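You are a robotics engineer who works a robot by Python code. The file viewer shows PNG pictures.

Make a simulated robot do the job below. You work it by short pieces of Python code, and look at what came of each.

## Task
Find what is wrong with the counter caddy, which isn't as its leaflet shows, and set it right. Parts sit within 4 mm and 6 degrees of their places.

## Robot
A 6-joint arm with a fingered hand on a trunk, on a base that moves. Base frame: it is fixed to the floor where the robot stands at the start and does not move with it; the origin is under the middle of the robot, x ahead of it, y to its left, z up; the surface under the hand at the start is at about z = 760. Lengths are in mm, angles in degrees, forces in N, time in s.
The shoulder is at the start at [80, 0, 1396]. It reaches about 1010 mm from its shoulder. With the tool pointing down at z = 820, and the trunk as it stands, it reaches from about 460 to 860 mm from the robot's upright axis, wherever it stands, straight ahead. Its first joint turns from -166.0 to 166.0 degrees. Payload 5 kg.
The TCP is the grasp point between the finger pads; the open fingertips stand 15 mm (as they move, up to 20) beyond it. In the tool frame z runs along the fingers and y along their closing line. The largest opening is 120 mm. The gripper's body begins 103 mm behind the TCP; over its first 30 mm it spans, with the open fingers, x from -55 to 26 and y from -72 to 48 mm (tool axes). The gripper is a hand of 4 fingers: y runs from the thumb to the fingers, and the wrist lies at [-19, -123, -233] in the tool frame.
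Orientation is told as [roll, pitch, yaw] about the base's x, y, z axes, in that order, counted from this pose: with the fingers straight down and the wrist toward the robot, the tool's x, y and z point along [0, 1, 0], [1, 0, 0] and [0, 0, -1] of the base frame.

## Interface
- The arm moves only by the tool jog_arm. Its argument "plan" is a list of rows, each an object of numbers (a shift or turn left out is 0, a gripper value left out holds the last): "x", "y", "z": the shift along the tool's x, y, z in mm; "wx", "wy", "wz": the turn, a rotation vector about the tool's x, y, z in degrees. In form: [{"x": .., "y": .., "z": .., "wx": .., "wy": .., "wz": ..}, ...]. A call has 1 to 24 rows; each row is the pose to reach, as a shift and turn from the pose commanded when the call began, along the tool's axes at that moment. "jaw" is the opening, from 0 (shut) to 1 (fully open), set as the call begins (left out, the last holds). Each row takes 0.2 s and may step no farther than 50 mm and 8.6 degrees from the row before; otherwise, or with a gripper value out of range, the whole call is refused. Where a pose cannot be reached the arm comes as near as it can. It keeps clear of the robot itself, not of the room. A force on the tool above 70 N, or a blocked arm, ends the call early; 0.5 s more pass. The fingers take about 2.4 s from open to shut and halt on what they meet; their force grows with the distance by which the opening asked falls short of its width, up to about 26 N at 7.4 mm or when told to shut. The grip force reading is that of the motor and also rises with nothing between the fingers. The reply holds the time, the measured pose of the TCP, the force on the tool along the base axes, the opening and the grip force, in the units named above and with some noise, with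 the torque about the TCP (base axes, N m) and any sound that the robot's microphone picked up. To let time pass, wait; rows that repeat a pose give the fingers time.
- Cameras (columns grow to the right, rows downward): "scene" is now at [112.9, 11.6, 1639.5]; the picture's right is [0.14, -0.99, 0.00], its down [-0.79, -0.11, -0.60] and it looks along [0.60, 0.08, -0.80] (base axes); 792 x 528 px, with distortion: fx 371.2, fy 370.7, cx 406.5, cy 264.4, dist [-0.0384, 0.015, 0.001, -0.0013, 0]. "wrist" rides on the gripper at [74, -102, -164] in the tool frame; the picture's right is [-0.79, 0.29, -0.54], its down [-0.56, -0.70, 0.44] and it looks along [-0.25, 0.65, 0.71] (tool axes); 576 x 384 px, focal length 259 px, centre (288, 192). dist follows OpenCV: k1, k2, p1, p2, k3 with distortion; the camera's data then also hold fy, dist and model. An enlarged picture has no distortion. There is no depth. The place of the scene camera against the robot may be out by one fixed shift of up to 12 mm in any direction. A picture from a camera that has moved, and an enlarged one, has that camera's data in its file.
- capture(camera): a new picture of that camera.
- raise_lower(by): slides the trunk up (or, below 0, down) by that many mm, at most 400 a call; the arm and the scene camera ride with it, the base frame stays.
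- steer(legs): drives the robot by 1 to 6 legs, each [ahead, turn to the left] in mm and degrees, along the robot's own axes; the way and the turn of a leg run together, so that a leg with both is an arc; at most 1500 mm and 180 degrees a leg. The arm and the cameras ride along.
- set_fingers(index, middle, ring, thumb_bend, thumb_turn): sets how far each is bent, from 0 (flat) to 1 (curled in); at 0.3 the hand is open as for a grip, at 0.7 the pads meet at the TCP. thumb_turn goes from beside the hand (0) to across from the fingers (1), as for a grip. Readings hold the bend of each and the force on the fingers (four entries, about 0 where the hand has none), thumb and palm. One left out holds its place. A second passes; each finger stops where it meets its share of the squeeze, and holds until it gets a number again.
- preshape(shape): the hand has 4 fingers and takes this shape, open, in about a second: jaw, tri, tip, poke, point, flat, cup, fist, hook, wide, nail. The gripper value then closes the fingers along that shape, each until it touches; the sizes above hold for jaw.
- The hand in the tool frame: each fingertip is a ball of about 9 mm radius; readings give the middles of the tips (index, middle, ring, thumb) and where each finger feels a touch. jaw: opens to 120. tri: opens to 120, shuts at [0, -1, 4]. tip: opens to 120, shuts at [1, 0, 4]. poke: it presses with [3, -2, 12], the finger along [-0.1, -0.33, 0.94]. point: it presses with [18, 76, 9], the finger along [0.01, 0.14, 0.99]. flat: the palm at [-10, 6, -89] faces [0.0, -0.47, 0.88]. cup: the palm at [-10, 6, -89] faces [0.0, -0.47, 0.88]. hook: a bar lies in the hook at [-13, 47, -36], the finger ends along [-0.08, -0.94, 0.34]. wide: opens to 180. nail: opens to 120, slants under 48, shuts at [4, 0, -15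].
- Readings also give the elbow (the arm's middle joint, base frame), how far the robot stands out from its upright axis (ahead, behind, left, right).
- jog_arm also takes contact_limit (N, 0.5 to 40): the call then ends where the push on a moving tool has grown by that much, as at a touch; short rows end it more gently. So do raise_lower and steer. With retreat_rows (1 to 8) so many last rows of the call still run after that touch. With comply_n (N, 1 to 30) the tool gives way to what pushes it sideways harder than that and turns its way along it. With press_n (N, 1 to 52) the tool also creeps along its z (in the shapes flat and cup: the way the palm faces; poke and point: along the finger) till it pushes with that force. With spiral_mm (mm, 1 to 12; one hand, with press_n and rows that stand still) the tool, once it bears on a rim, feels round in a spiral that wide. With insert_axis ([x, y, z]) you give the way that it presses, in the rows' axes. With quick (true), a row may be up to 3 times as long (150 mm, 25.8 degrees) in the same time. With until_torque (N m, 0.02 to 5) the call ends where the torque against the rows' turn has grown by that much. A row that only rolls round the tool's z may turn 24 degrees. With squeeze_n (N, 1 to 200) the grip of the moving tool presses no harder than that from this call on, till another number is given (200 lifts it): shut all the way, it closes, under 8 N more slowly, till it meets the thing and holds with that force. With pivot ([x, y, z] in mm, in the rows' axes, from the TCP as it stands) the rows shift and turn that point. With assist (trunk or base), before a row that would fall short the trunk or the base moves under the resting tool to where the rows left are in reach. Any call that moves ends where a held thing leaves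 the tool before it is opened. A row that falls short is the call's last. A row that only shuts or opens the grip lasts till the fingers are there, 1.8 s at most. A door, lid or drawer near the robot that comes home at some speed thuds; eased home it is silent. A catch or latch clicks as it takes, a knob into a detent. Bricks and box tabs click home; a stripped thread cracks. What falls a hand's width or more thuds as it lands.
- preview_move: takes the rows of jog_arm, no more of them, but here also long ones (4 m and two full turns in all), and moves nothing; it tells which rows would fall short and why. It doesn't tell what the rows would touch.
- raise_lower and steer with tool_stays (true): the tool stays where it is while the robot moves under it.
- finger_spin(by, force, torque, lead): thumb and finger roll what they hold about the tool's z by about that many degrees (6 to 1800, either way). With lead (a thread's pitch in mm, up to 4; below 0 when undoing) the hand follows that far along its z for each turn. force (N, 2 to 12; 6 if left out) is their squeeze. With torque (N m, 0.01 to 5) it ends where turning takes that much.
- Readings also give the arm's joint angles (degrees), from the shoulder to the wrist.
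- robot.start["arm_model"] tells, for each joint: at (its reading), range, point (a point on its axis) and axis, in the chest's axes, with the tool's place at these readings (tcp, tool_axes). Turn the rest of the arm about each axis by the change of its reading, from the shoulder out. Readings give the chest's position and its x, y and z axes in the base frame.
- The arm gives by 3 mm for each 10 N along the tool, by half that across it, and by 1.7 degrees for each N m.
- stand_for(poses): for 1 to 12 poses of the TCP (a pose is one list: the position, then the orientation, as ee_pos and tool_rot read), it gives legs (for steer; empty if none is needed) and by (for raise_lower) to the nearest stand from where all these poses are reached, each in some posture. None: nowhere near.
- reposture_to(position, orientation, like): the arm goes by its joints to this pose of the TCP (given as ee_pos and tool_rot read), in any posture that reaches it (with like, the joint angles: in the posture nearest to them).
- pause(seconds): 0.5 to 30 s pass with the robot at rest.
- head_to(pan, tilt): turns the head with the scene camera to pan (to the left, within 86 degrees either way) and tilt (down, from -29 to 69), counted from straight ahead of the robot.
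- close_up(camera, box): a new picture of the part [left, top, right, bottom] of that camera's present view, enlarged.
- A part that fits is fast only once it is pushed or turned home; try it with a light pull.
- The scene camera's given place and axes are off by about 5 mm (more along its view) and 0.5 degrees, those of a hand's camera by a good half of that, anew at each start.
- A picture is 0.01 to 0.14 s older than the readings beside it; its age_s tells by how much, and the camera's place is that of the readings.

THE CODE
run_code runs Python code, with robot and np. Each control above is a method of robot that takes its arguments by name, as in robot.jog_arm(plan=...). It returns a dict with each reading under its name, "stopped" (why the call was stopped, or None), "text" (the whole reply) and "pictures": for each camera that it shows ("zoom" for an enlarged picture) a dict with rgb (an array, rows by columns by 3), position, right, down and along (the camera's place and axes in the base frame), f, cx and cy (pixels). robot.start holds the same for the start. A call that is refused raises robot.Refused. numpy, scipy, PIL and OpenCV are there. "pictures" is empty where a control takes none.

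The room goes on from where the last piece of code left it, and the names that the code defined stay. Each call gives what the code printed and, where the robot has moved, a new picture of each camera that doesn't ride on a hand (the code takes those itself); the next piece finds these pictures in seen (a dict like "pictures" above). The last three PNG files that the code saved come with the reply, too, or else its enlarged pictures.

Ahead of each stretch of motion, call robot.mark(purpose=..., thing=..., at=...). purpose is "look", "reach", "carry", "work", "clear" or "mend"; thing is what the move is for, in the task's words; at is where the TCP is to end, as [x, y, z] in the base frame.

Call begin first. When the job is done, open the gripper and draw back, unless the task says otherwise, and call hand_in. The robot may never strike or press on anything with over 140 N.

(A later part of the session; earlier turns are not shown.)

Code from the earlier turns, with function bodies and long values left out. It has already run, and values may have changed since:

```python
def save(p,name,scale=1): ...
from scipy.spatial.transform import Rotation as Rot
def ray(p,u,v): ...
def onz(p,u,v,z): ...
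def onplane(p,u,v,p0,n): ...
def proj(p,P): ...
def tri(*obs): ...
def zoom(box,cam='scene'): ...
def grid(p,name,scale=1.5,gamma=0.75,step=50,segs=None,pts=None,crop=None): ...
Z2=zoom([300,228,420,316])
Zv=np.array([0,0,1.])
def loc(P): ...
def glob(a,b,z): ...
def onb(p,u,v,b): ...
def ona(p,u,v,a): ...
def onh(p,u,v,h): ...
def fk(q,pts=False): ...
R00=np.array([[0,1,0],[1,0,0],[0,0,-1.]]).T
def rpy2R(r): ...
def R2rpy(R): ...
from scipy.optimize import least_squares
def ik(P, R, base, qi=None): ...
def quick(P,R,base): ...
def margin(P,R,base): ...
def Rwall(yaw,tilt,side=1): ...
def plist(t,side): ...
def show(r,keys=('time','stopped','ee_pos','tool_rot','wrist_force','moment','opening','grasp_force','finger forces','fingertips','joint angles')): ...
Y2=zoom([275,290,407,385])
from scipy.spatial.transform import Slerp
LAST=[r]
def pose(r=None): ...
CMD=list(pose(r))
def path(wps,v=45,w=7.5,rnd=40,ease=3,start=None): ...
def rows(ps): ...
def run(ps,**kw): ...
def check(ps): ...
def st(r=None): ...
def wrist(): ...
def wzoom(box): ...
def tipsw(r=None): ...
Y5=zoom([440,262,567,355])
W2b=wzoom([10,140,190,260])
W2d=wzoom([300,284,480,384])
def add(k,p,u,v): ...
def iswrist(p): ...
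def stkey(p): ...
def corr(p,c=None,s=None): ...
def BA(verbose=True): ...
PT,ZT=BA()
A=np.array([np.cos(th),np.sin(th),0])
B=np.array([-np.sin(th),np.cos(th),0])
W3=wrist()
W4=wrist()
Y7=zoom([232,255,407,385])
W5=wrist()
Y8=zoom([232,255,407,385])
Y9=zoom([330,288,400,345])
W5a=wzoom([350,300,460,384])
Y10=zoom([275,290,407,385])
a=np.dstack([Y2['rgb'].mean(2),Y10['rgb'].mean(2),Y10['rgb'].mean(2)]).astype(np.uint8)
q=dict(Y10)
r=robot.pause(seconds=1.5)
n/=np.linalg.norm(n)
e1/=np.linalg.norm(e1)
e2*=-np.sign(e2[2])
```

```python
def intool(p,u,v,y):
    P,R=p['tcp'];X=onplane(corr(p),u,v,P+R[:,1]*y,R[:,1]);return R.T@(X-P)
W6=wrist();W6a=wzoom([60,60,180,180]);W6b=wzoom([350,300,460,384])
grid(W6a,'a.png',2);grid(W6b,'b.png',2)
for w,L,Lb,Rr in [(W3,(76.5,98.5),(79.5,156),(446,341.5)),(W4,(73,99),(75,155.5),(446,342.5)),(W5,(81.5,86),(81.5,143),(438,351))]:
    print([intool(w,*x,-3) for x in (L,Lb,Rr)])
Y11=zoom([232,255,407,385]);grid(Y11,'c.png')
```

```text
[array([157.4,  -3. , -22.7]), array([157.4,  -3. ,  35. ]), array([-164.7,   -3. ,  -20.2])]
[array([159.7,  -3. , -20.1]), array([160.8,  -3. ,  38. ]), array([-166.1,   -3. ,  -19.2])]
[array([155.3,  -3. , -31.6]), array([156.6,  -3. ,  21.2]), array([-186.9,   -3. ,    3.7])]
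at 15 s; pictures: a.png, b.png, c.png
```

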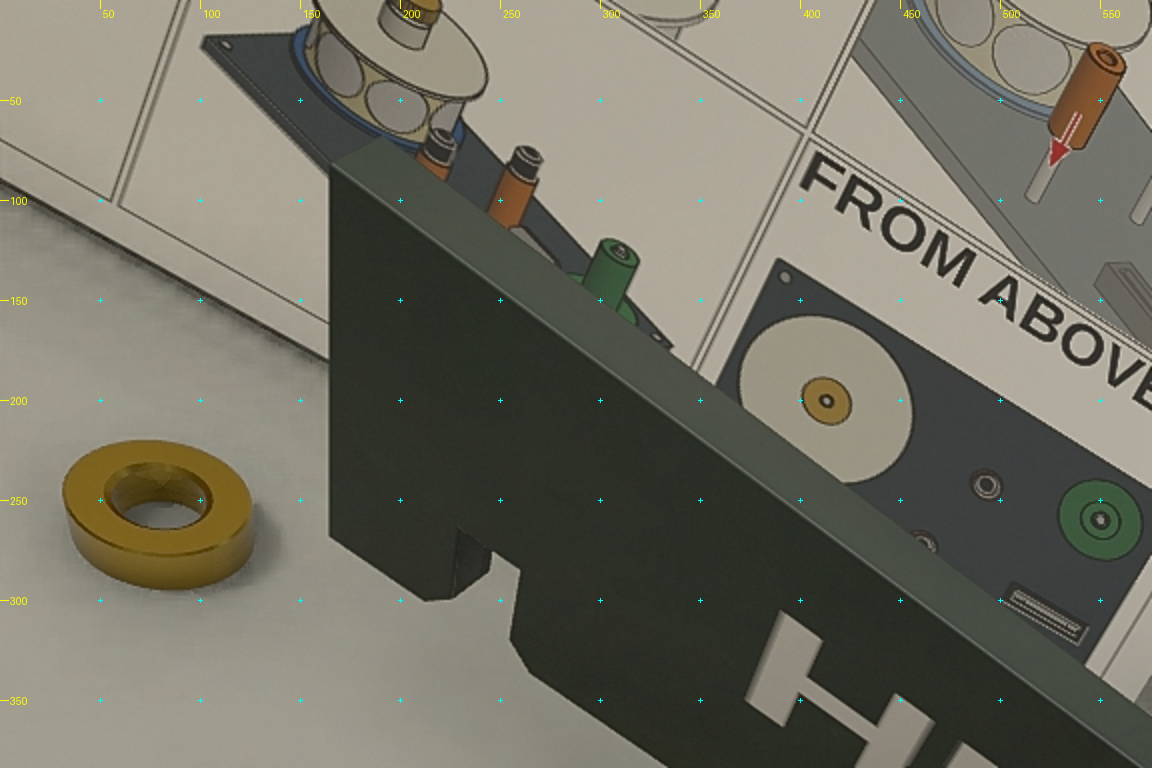

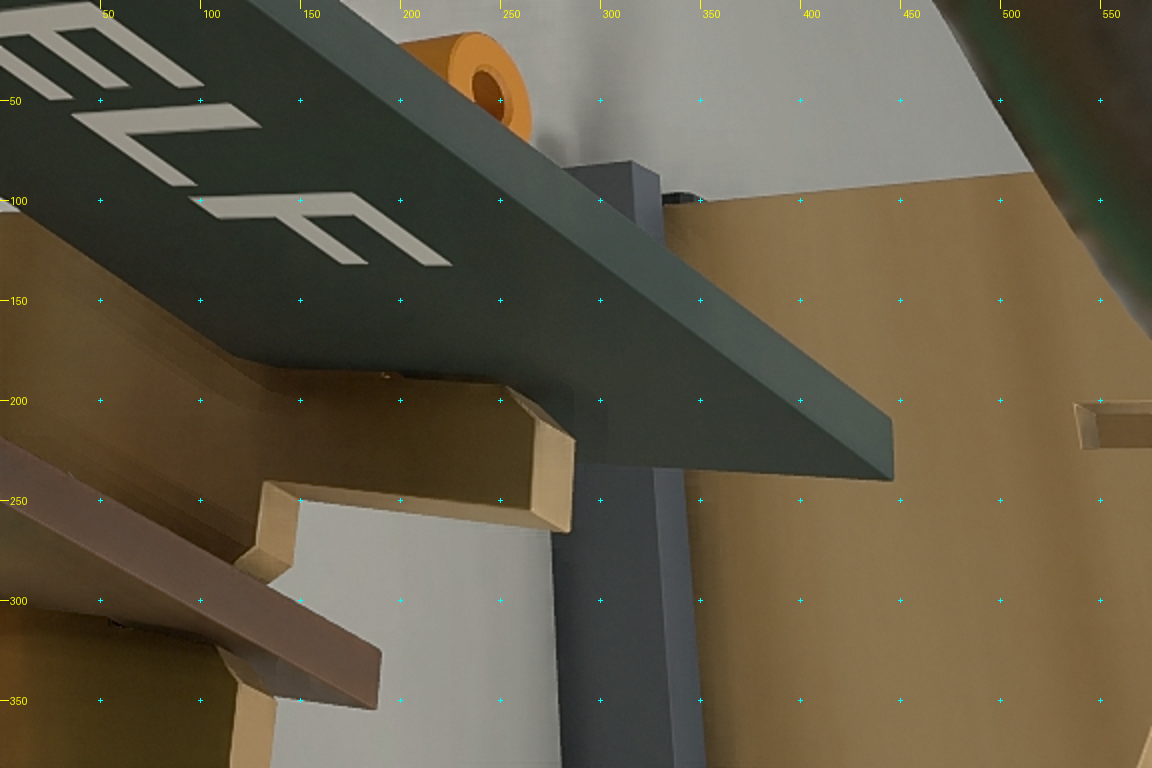

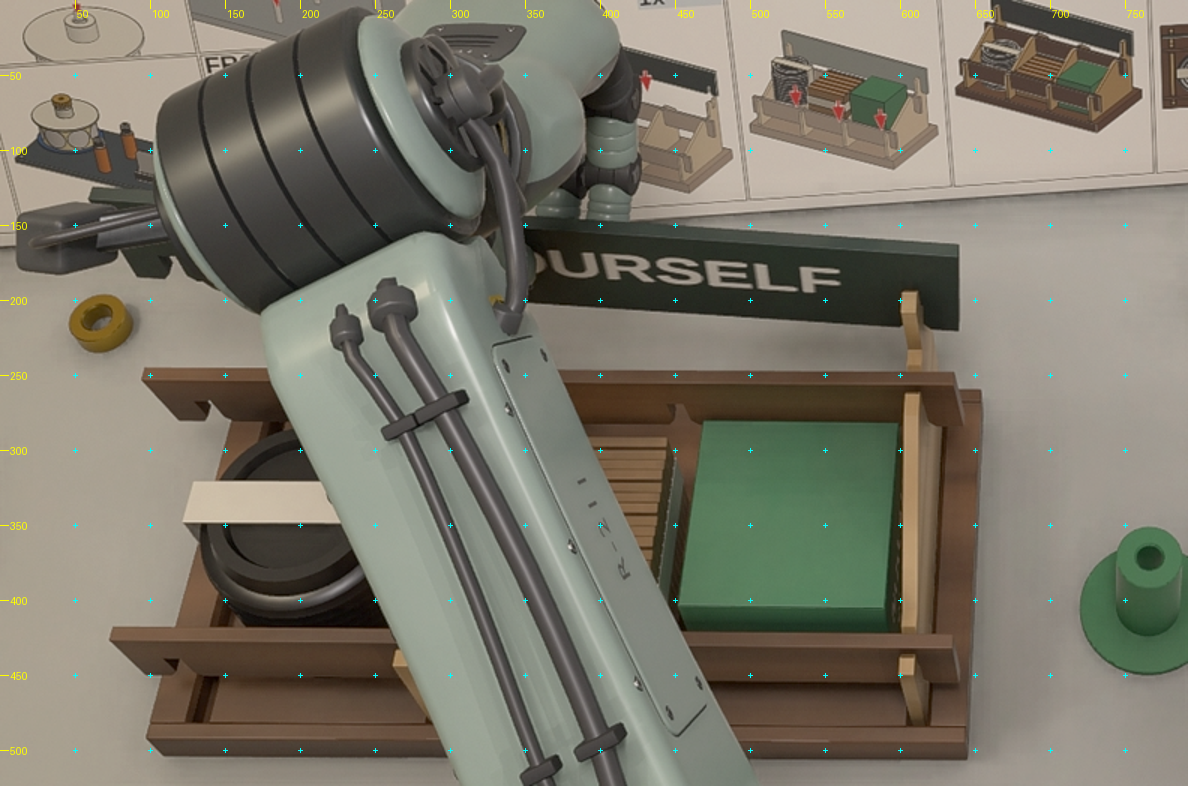

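```python
def fitpose(obs,T0,prior=None,verbose=True):
    """obs: (pic,u,v,modelpoint); T0=(P,R) world"""
    cs=[(corr(p),u,v,np.array(m,float)) for p,u,v,m in obs]
    def T(x): return T0[0]+x[:3],Rot.from_rotvec(np.radians(x[3:])).as_matrix()@T0[1]
    def f(x,raw=False):
        P,R=T(x);e=[]
        for c,u,v,m in cs:
            o,d=ray(c,u,v);X=P+R@m-o;ee=X-d*(X@d);e.append(ee if raw else ee/(.25 if iswrist(c) else .6))
        if raw: return np.linalg.norm(e,axis=1)
        return np.r_[np.ravel(e),prior(P,R) if prior else []]
    s=least_squares(f,np.zeros(6),loss='soft_l1',f_scale=2)
    if verbose: print('res',f(s.x,True))
    return T(s.x)
Rcad=np.array([A,B,Zv]).T
def cad(T): return loc(T[0]),np.degrees(Rot.from_matrix(Rcad.T@T[1]).as_rotvec())
def rel(T,tcp): # plate axes: a(normal), b(long), z ; tool nominal
    P,R=tcp;return R.T@(T[0]-P),R.T@T[1]
# sign model: origin top centre, axes a,b,z
hs=167.5;Hs=61.5
SL=lambda z=0,a=-3:(a,hs,-z);SR=lambda z=0,a=-3:(a,-hs,-z)
ob=[(W6a,165,83.5,SL()),(W6a,165,268,SL(Hs)),(W6a,229,263,(-3,hs-14,-42)),(W6a,260,285,(-3,hs-21,-42)),(W6b,447,240,SR()),(W6b,446,209.5,SR(0,3)),(Y11,639,171,SR()),(Y11,639,220,SR(Hs))]
Ts=fitpose(ob,(glob(140,170,205),Rcad));print(cad(Ts))
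p_,R_=rel(Ts,W6a['tcp']);print(p_,np.degrees(Rot.from_matrix(R_@R00).as_rotvec()))
print('notch',loc(Ts[0]+Ts[1]@np.array([0,-150,-42])))
ob=[(W4,73,99,SL()),(W4,75,155.5,SL(Hs)),(W4,446,342.5,SR()),(Y7,620,171,SR()),(Y7,634,219,SR(Hs))]
T4=fitpose(ob,(glob(150,178,170),Rcad));print(cad(T4));p_,R_=rel(T4,W4['tcp']);print(p_,np.degrees(Rot.from_matrix(R_@R00).as_rotvec()))
print('notch',loc(T4[0]+T4[1]@np.array([0,-150,-42])))
```

```text
res [0.2 0.2 0.1 0.1 0.2 0.2 0.2 0.4]
(array([138.6, 167.4, 204.1]), array([ 2.9, -2.3, -2.1]))
[ -7.8  -1.7 -14.9] [-2.4  3.1  1.9]
notch [135.   19.8 154.5]
res [0.7 0.7 0.5 1.7 1.3]
(array([152.3, 179.2, 170. ]), array([-5.1, -2.6, -3.7]))
[ -6.1   2.  -16.6] [-0.5  0.7 -0.2]
notch [144.   26.3 141.2]
at 15 s; pictures: none, as the robot has not moved
```

```python
def Rloc(rx=0,ry=0,rz=0): return Rcad@Rot.from_rotvec(np.radians([rx,ry,rz])).as_matrix()
def tcp_for(Pw,m,Rs,G):
    """model point m goes to Pw with part rotation Rs; G=(p,R) part in tool"""
    R=Rs@G[1].T;return Pw-Rs@np.array(m,float)-R@G[0],R
G=(np.array([-7.8,0,-14.9]),Rot.from_rotvec(np.radians([0,3.1,0])).as_matrix()@R00.T)
tg=tcp_for(glob(141.5,20.5,146),(0,-150,-42),Rloc(-1.2),G);print(loc(tg[0]),R2rpy(tg[1]))
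CMD[:]=pose()
robot.mark(purpose='mend',thing='sign wedged in the end wall',at=tg[0].tolist())
ps=path([tg],v=5,w=1.0,ease=1)
r=run(ps+[tg,tg],contact_limit=6,squeeze_n=26);st();print(r.get('mean force'))
W7a=wzoom([60,60,180,180]);W7b=wzoom([350,300,460,384]);Y12=zoom([232,255,407,385])
grid(W7a,'a.png',2);grid(W7b,'b.png',2);grid(Y12,'c.png')
```

```text
[141.5 178.  169.4] [-4.3  0.   7.6]
t 17.0 P [719.8 314.8 929.9] rpy [-4.2, -0.2, 8.1] dP [0.5 1.  0.5] dR [ 0.1 -0.2  0.5] F [-0.1, 0.0, 0.7] M [-0.07, 0.0, 0.06] open 0.1 gf 25.6 ff [14.1, 7.6, 3.3, 0.0, 24.5, 0.0] 
 tips [[8.6, 9.3, 5.1], [-15.6, 9.4, 5.3], [-35.5, 8.3, -2.3], [1.1, -9.0, 3.1]] bend [0.7, 0.7, 0.71, 0.7, 1.0] q [-40.5, 13.1, 0.0, 102.5, -22.1, -84.9, 27.1]
  >> touch: [[9.3, 3.6, 4.6], [-14.1, 2.3, 5.3], [-35.8, 0.5, -0.9], [-0.1, -3.0, 2.6]]
[0.05, 1.16, 0.76]
at 17 s; pictures: scene, a.png, b.png, c.png
```

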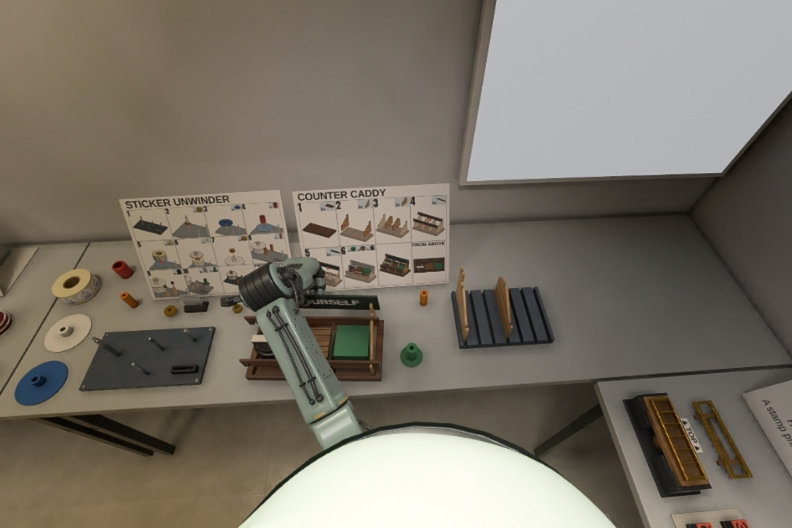

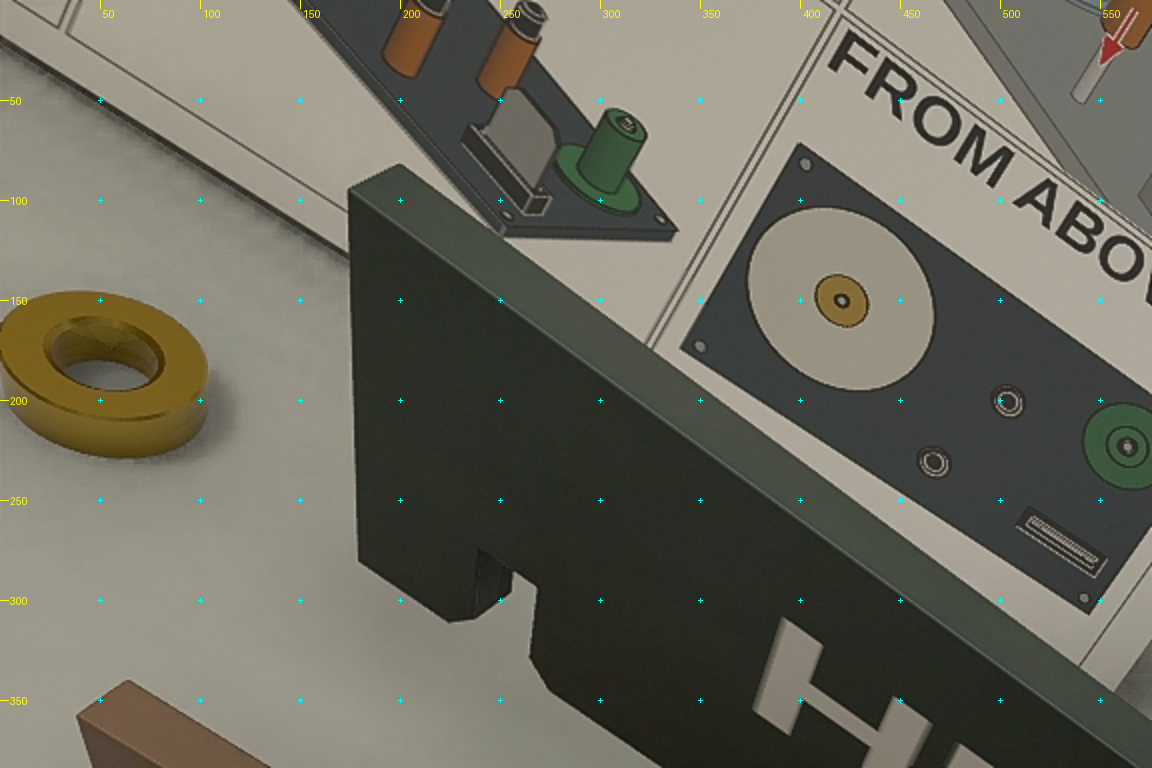

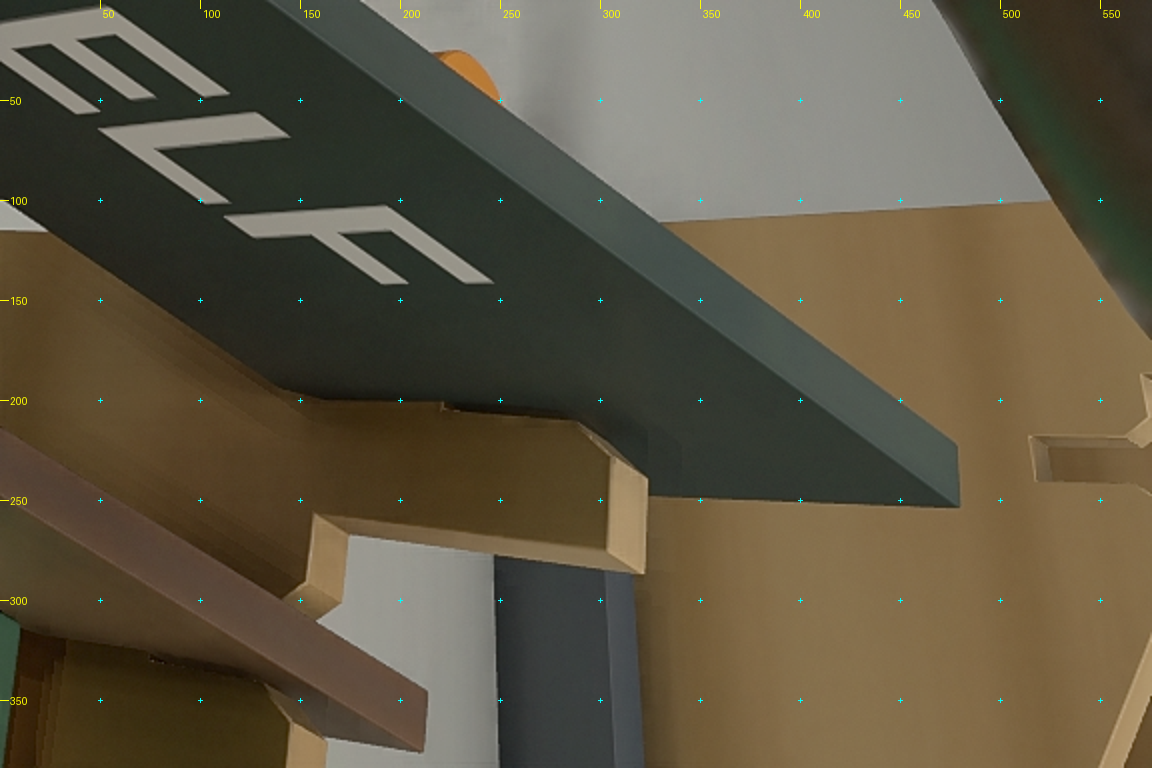

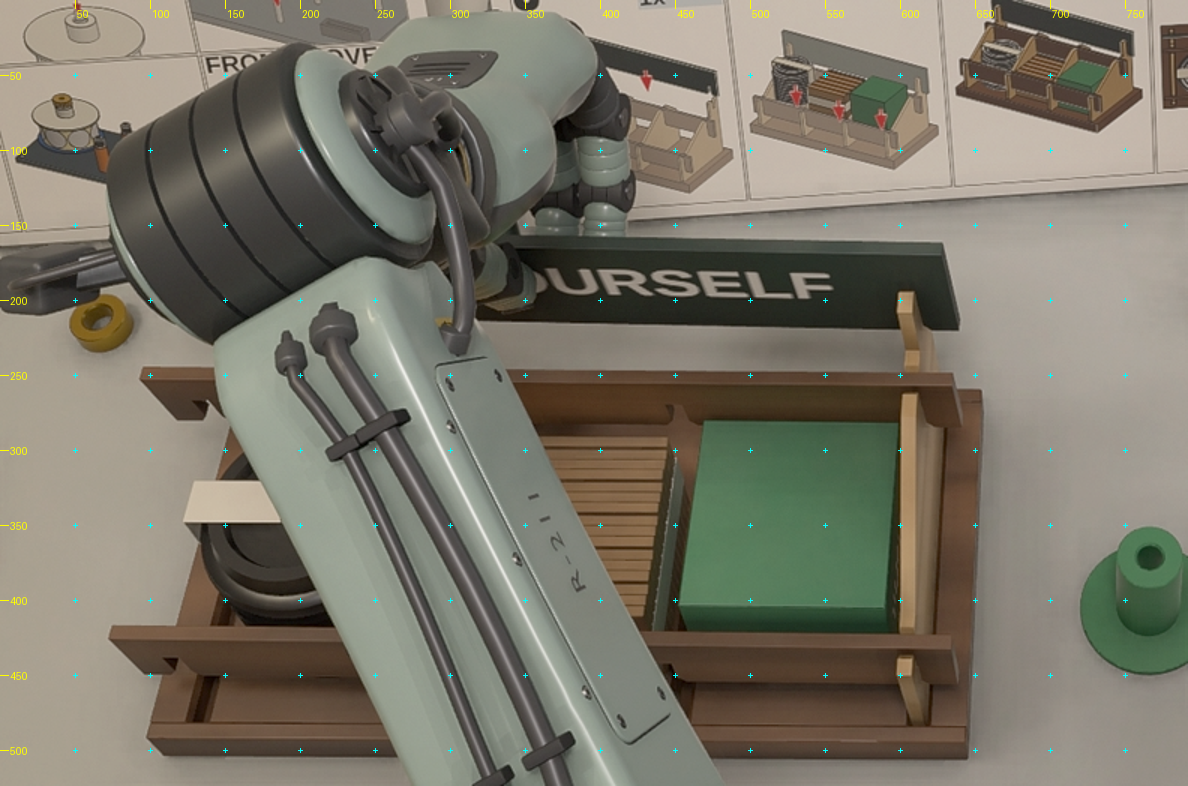

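```python
ob=[(W7a,174,94.5,SL()),(W7a,179.5,280,SL(Hs)),(W7a,239,274,(-3,hs-14,-42)),(W7a,268.5,294,(-3,hs-21,-42)),(W7b,480,253,SR()),(W7b,479,223,SR(0,3)),(Y12,629,170,SR()),(Y12,640,220,SR(Hs))]
Ts=fitpose(ob,(glob(140,170,185),Rcad));print(cad(Ts))
p_,R_=rel(Ts,W7a['tcp']);print(p_,np.degrees(Rot.from_matrix(R_@R00).as_rotvec()))
print('notch',loc(Ts[0]+Ts[1]@np.array([0,-150,-42])))
def t2(*o):
    X,e=tri(*[(corr(p),u,v) for p,u,v in o]);return loc(X),e
print('post front L',t2((Y12,598,208),(W7b,303.5,276)),'R',t2((Y12,609,208),(W7b,322,287)))
print('orig post front', t2((Z2,512,73),(Y2,544,89),(W2d,184,267)),t2((Z2,526,73),(Y2,557,89),(W2d,195,267)))
print('brail R',t2((Y12,635,257),(W7b,212,376)),loc(PT['brail R top front']))
Y13=zoom([350,295,400,385]);grid(Y13,'a.png')
W7=wrist();grid(W7,'b.png',2)
```

```text
res [0.1 0.1 0.1 0.1 0.3 0.3 0.3 0.3]
(array([141.2, 173.3, 186.3]), array([-3. , -1.9, -2.6]))
[ -6.9  -0.9 -15.9] [-1.6  1.1  3.1]
notch [135.7  21.4 152.2]
post front L (array([119.2,  25.4, 170.4]), [0.1, 0.1]) R (array([119.5,  19. , 170.1]), [0.2, 0.2])
orig post front (array([126.2,  30.7, 160.8]), [0.1, 0.7, 0.6]) (array([127.4,  24.9, 160. ]), [0.3, 0.2, 0.2])
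brail R (array([106.1,   4.8, 135.4]), [0.2, 0.2]) [111.5   6.4 125.7]
at 17 s; pictures: a.png, b.png
```

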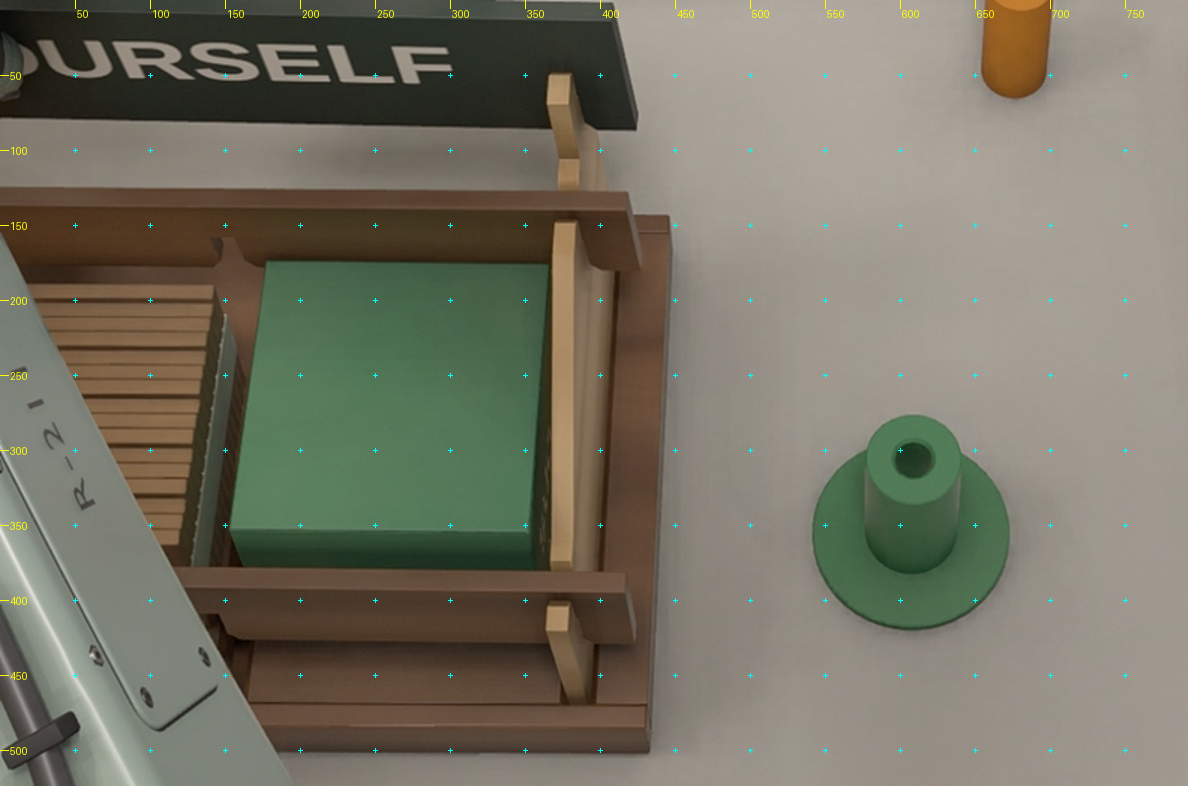

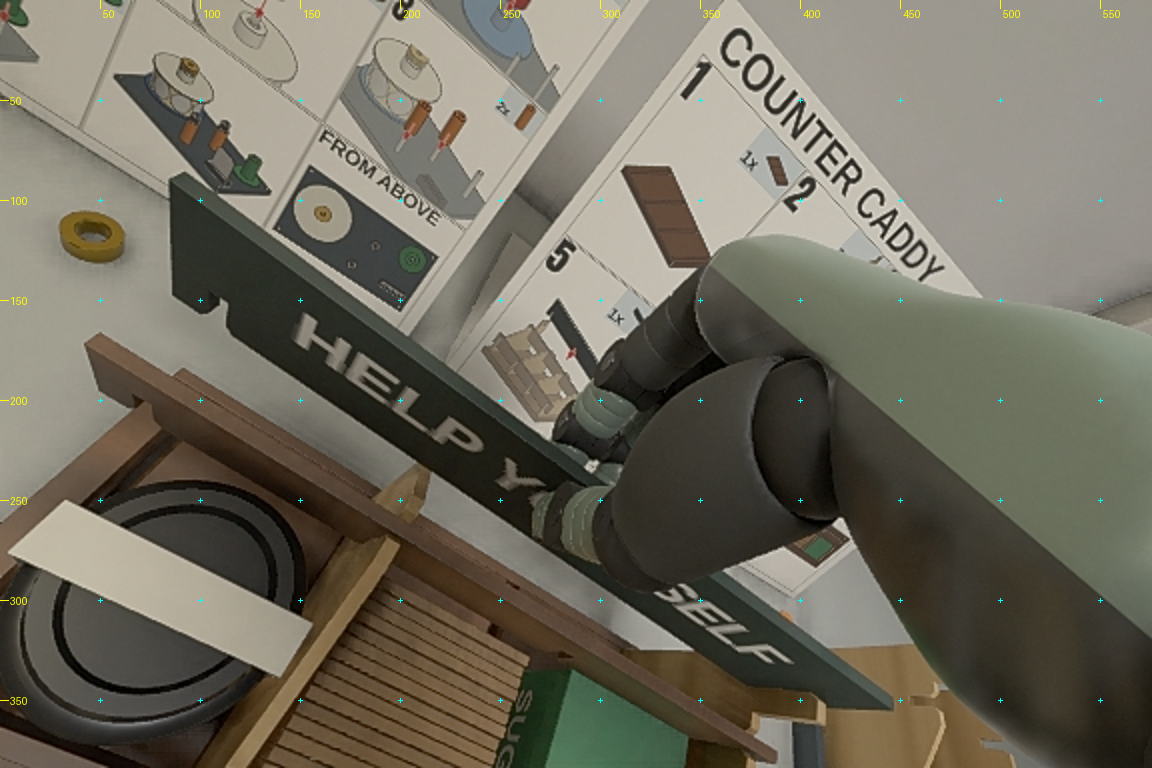

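```python
G=(np.array([-7.2,0,-15.5]),Rot.from_rotvec(np.radians([0,2.2,0])).as_matrix()@R00.T)
Rs=Rloc(-2.7,-2.8,0)
up=Rloc(-1.2,-3.5,0)[:,2]
n0=glob(135.7,21.0,152.2)
t1=tcp_for(n0+up*2,(0,-150,-42),Rs,G);t2_=tcp_for(n0+up*20,(0,-150,-42),Rs,G);t3=tcp_for(n0+up*46,(0,-150,-42),Rs,G)
print(loc(t1[0]),R2rpy(t1[1]),loc(t3[0]))
robot.mark(purpose='carry',thing='sign of the counter caddy',at=[850,-290,812])
ps=path([t1,t2_,t3],v=[3,4,6],w=1.2,rnd=2,ease=1)
r=run(ps,contact_limit=2.5);st()
W8a=wzoom([60,60,180,180]);W8b=wzoom([330,290,460,384]);Y14=zoom([232,245,407,385])
grid(W8a,'a.png',2);grid(W8b,'b.png',2);grid(Y14,'c.png')
```

```text
[134.5 178.7 173. ] [-4.9 -2.8  7.7] [131.8 179.6 216.9]
t 20.2 P [709.9 314.7 977.6] rpy [-5.0, -2.9, 8.1] dP [0.4 0.6 0.7] dR [-0.1 -0.1  0.4] F [0.4, 0.4, -0.7] M [0.01, 0.04, 0.02] open 0.1 gf 26.0 ff [16.0, 5.8, 2.4, 0.0, 24.4, 0.1] 
 tips [[7.7, 9.7, 4.5], [-14.5, 9.5, 3.1], [-35.5, 8.3, -2.3], [1.1, -9.0, 3.1]] bend [0.7, 0.7, 0.71, 0.7, 1.0] q [-42.4, 13.5, 0.0, 109.6, -24.8, -90.2, 25.3]
  >> touch: [[8.8, 3.4, 4.4], [-13.6, 1.8, 5.4], [-35.0, 1.5, -0.4], [0.6, -2.6, 3.1]]
at 20 s; pictures: scene, a.png, b.png, c.png
```

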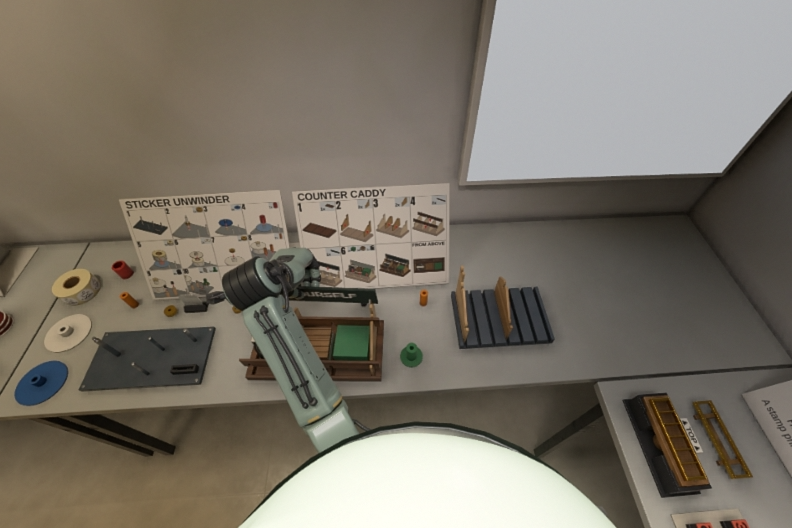

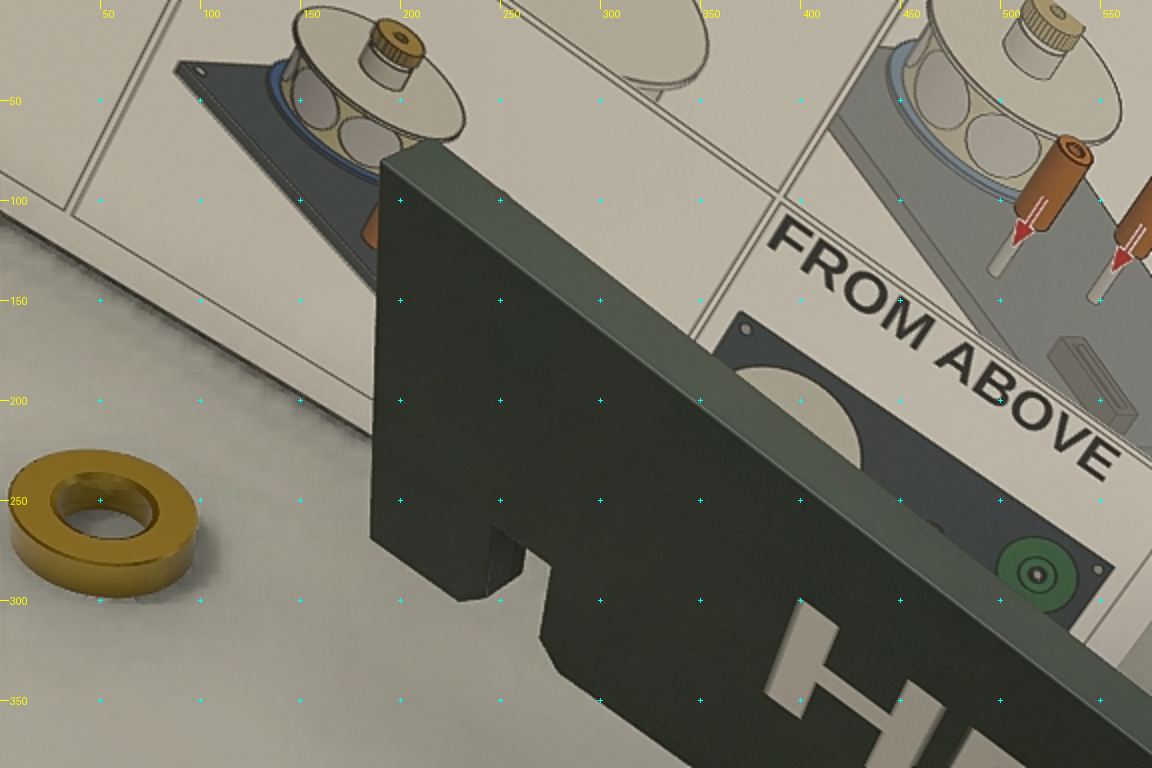

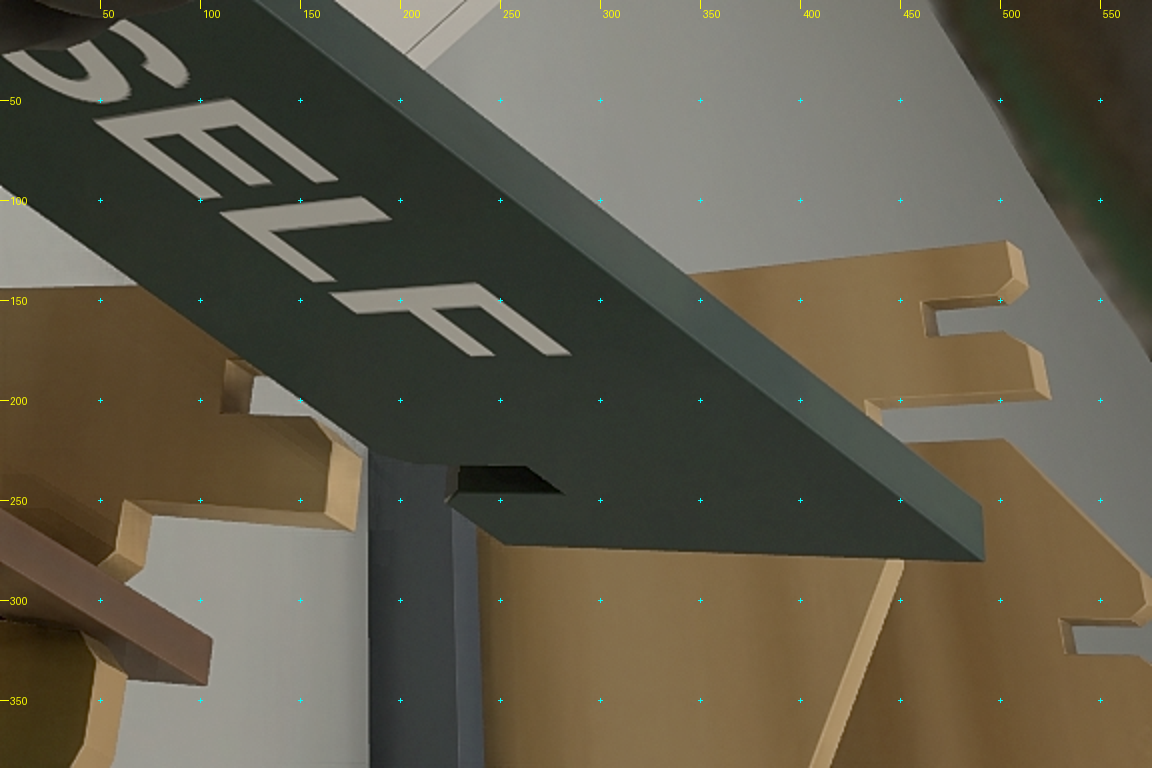

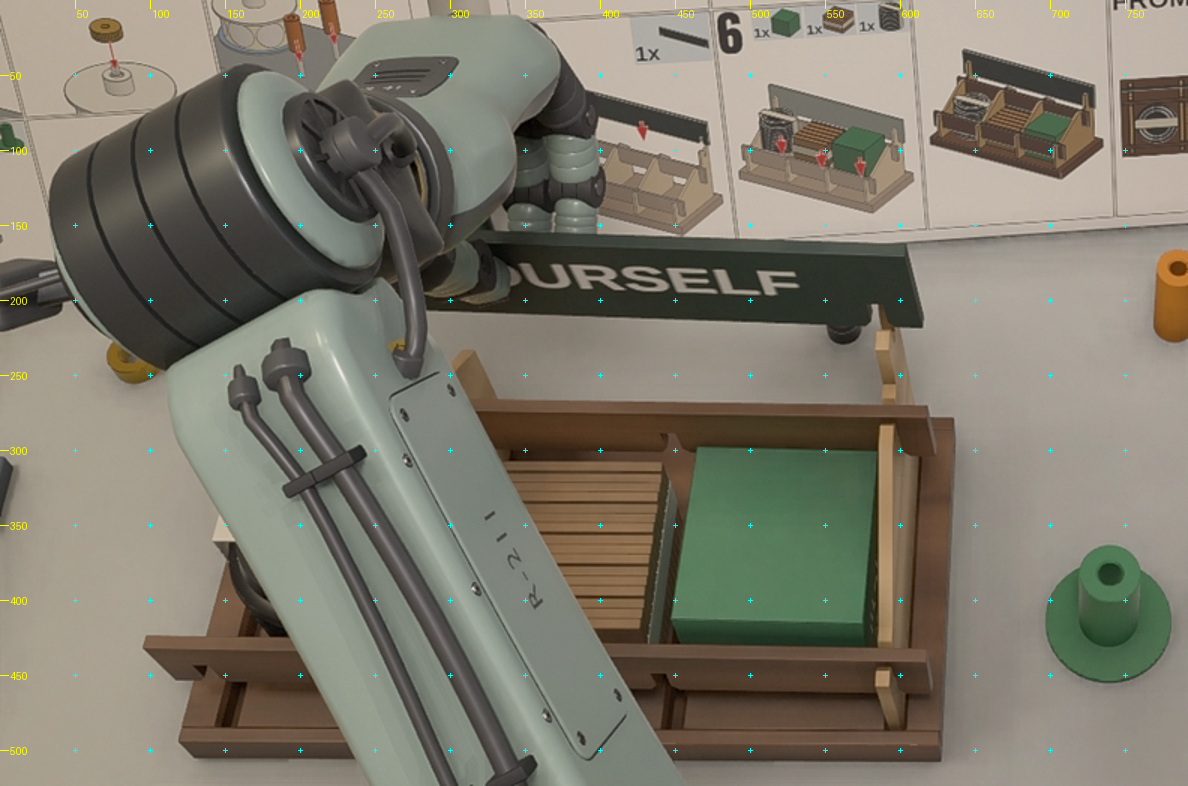

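```python
ob=[(W8a,190,80,SL()),(W8a,185,269,SL(Hs)),(W8a,247,263,(-3,hs-14,-42)),(W8a,275.5,283.5,(-3,hs-21,-42)),(W8b,492.5,280.5,SR()),(W8b,491,254,SR(0,3)),(W8b,253,272,SR(Hs)),(Y14,603,171,SR()),(Y14,615,217,SR(Hs))]
Ts=fitpose(ob,(glob(140,170,230),Rcad));print(cad(Ts))
GS=rel(Ts,W8a['tcp']);print(GS[0],np.degrees(Rot.from_matrix(GS[1]@R00).as_rotvec()))
print('post',t2((Y14,584,233),(W8b,162.5,256)),'brail R',t2((Y14,619,279),(W8b,103.5,342)))
# rack
ZR_=784.3
c5=corr(Y5)
FL,FR,BL,BR=[onz(c5,u,v,ZR_) for u,v in [(151,467),(684,434),(102,164),(585,138)]]
print(FL,FR,BL,BR,[np.degrees(np.arctan2(*(q-p)[[1,0]])) for p,q in [(FL,BL),(FR,BR),(FR,FL),(BR,BL)]])
tr=np.radians(11.9);AR=np.array([np.cos(tr),np.sin(tr),0]);BRv=np.array([-np.sin(tr),np.cos(tr),0]);OR=np.array([*FL[:2],760.])
def rloc(P): P=np.array(P)-OR;return np.array([P@AR,P@BRv,P[2]])
def rglob(a,b,z): return OR+a*AR+b*BRv+z*Zv
print('front edges',[np.round(rloc(onz(c5,u,v,ZR_))[:2],1).tolist() for u,v in [(169,466),(192,464),(248,461),(270,460),(329,456),(351,455),(408,451),(431,450),(487,446),(510,445),(566,441),(589,440),(645,436),(668,435),(684,434)]])
print('back edges',[np.round(rloc(onz(c5,u,v,ZR_))[:2],1).tolist() for u,v in [(119,163),(191,159),(212,158),(263,155),(284,154),(335,151),(427,146),(478,144),(499,142),(550,140),(570,139),(585,138)]])
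Y15=zoom([490,310,560,356]);grid(Y15,'a.png')
```

```text
res [0.1 0.2 0.2 0.1 0.3 0.4 0.  0.4 0.9]
(array([130.5, 174.7, 234.8]), array([-3.1, -3.9, -3.4]))
[ -7.   -0.9 -16.7] [-0.8  1.8  3.9]
post (array([117.5,  24.9, 170.2]), [0.1, 0.1]) brail R (array([104.5,   4. , 134.5]), [0.4, 0.4])
[720.1 -70.9 784.3] [ 773.5 -320.7  784.3] [886.  -36.2 784.3] [ 938.9 -285.8  784.3] [np.float64(11.800667025987696), np.float64(11.911021809517104), np.float64(102.08132405479425), np.float64(101.9740549364188)]
front edges [[-0.0, -8.5], [0.3, -19.5], [0.1, -46.1], [-0.0, -56.5], [0.3, -84.7], [0.1, -95.1], [0.4, -122.5], [0.3, -133.4], [0.6, -160.4], [0.4, -171.4], [0.8, -198.4], [0.6, -209.5], [1.0, -236.6], [0.8, -247.7], [0.8, -255.5]]
back edges [[169.6, -9.2], [169.7, -46.9], [169.6, -58.0], [169.8, -84.8], [169.8, -95.9], [169.9, -122.8], [170.0, -171.5], [169.6, -198.4], [170.2, -209.7], [169.7, -236.7], [169.7, -247.4], [169.8, -255.4]]
at 20 s; pictures: a.png
```

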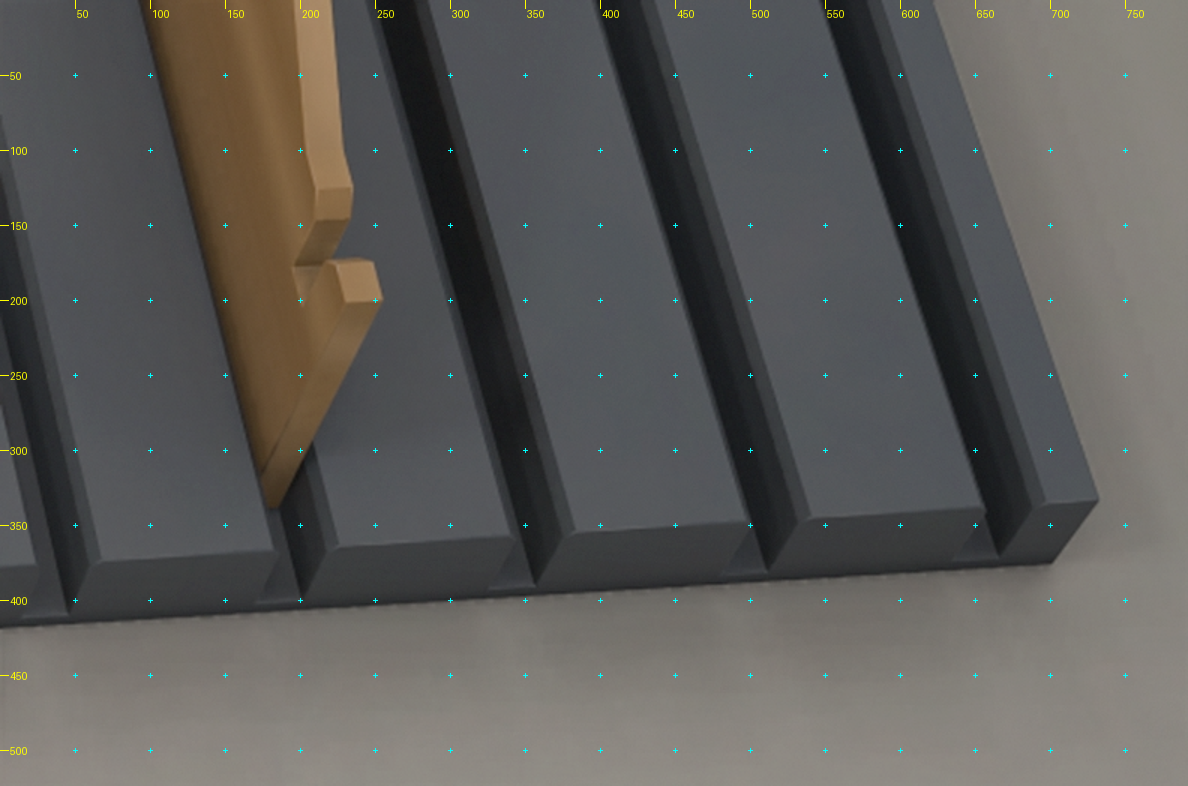

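```python
Rrack=np.array([AR,BRv,Zv]).T
SLOT=[-14-38*i for i in range(7)]
def Rr(rx=0,ry=0,rz=0): return Rrack@Rot.from_rotvec(np.radians([rx,ry,rz])).as_matrix()
Rz=lambda d:Rot.from_euler('z',d,degrees=True).as_matrix()
Rs6=Rrack@Rz(-90)
h6=tcp_for(rglob(75,SLOT[6],24.3+12),(0,0,-Hs),Rs6,GS);print(h6[0],R2rpy(h6[1]))
P0,R0=CMD
sl=Slerp([0,1],Rot.from_matrix([R0,h6[1]]))
wp=[(P0+[2,-25,25],sl(0.03).as_matrix()),([770,-30,1005],sl(.6).as_matrix()),(h6[0]+[-8,8,130],sl(1).as_matrix()),h6]
ps=path(wp,v=[25,45,45,35],rnd=[25,100,70]);check(ps)
robot.mark(purpose='carry',thing='sign of the counter caddy',at=(h6[0]-[0,0,31]).tolist())
r=run(ps);st()
W9=wrist();grid(W9,'a.png',2)
Y16=zoom([440,240,600,385]);grid(Y16,'b.png')
```

```text
[ 849.8 -291.1  840.9] [ -1.8   0.8 -74.3]
21 rows, min margin 14.2
t 24.9 P [ 853.4 -289.8  839.1] rpy [-1.7, 1.0, -74.0] dP [ 3.6  1.3 -1.8] dR [ 0.2 -0.   0.3] F [0.2, 0.4, -1.2] M [0.01, -0.02, -0.01] open 1.0 gf 25.8 ff [15.6, 6.9, 2.0, 0.0, 24.6, 0.0] 
 tips [[6.8, 10.4, 5.3], [-13.6, 9.9, 4.6], [-36.3, 7.7, -0.5], [0.4, -9.4, 2.9]] bend [0.69, 0.7, 0.71, 0.7, 1.0] q [18.0, 30.9, 0.0, 59.7, -31.7, -72.5, 60.4]
  >> touch: [[8.7, 5.4, 4.3], [-12.5, 2.2, 3.9], [-35.0, -0.1, -0.7], [-1.1, -2.1, 3.0]]
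at 25 s; pictures: scene, a.png, b.png
```

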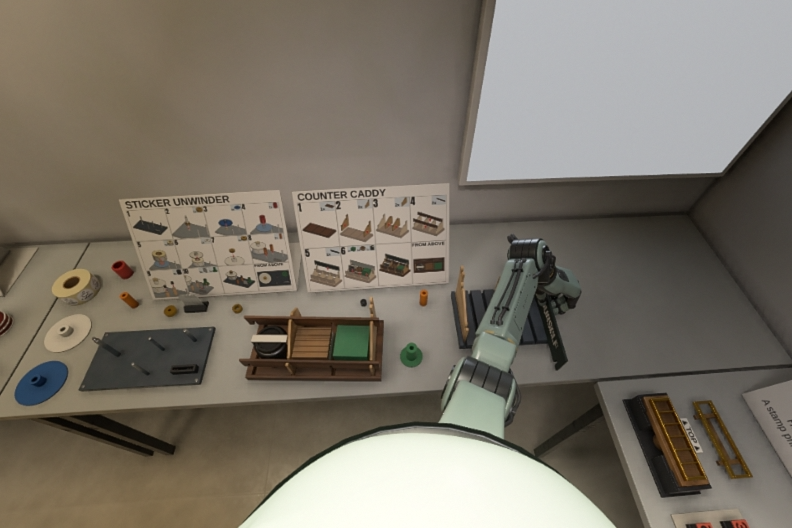

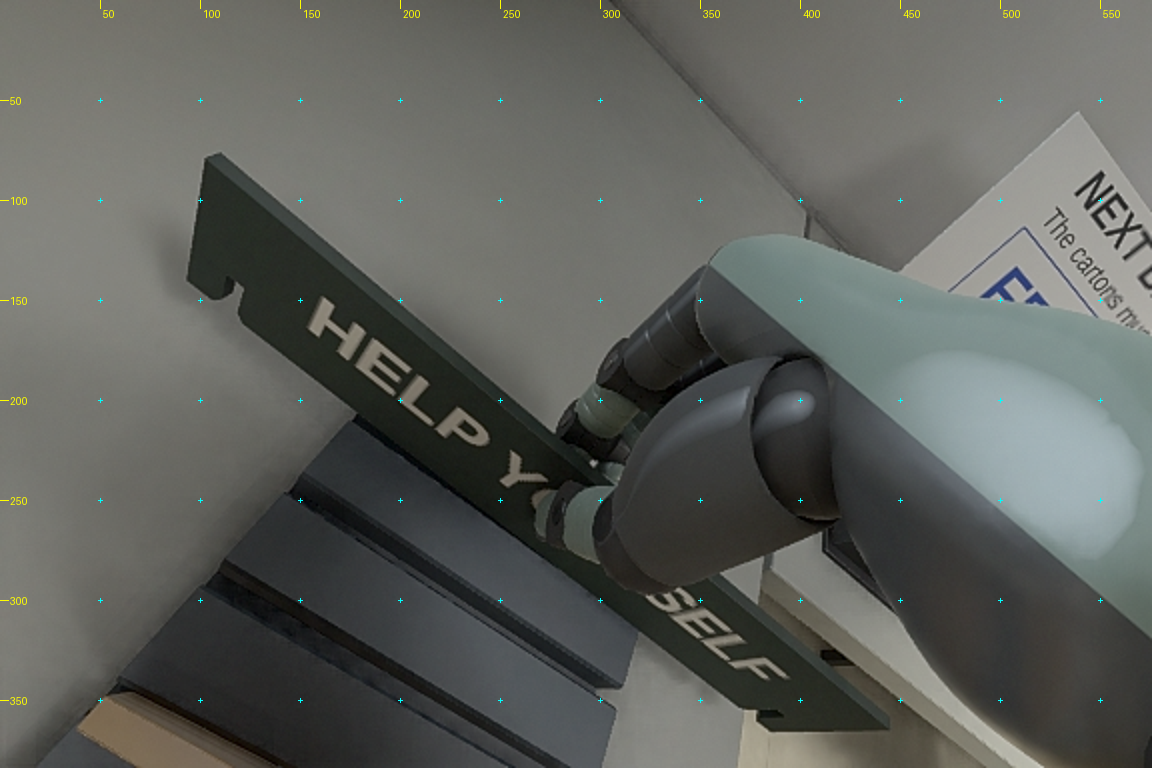

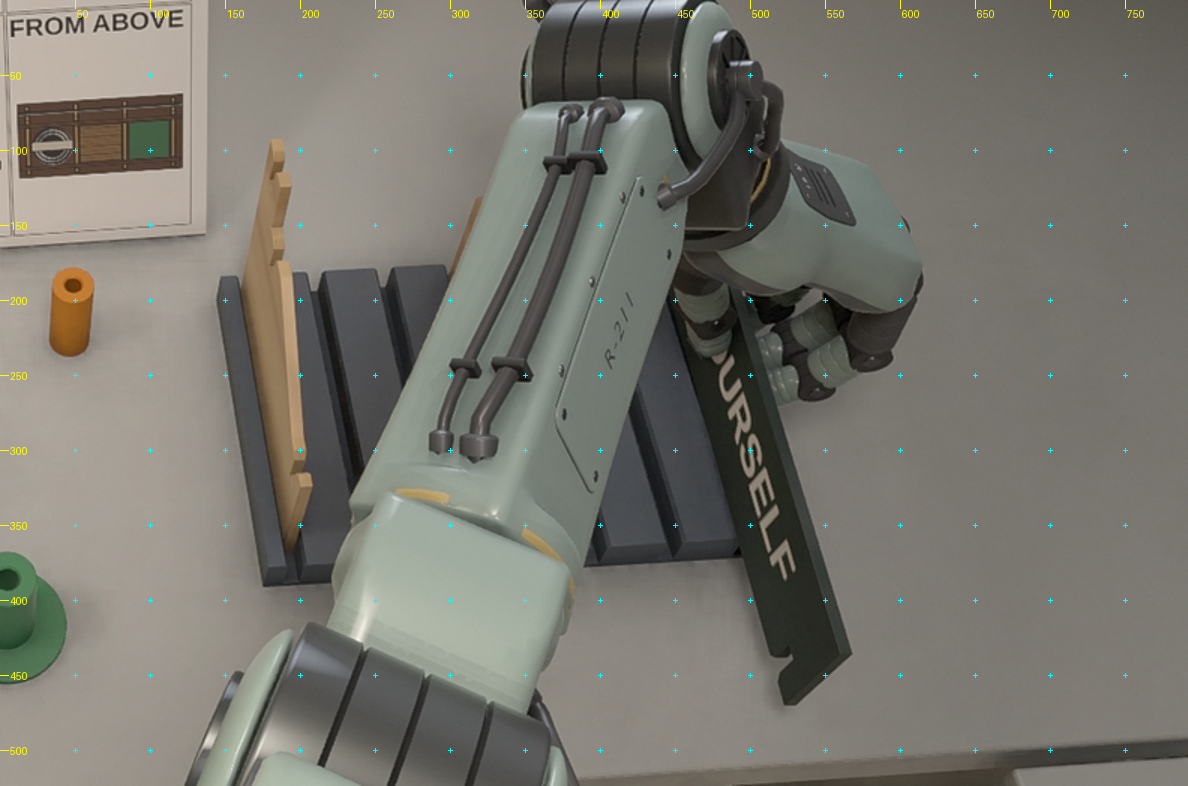

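```python
W9a=wzoom([70,65,190,215]);W9b=wzoom([280,295,450,384]);W9c=wzoom([50,200,230,384]);Y17=zoom([510,300,580,378])
grid(W9a,'a.png',2);grid(W9b,'b.png',2);grid(W9c,'c.png',2)
```

```text
at 25 s; pictures: a.png, b.png, c.png
```

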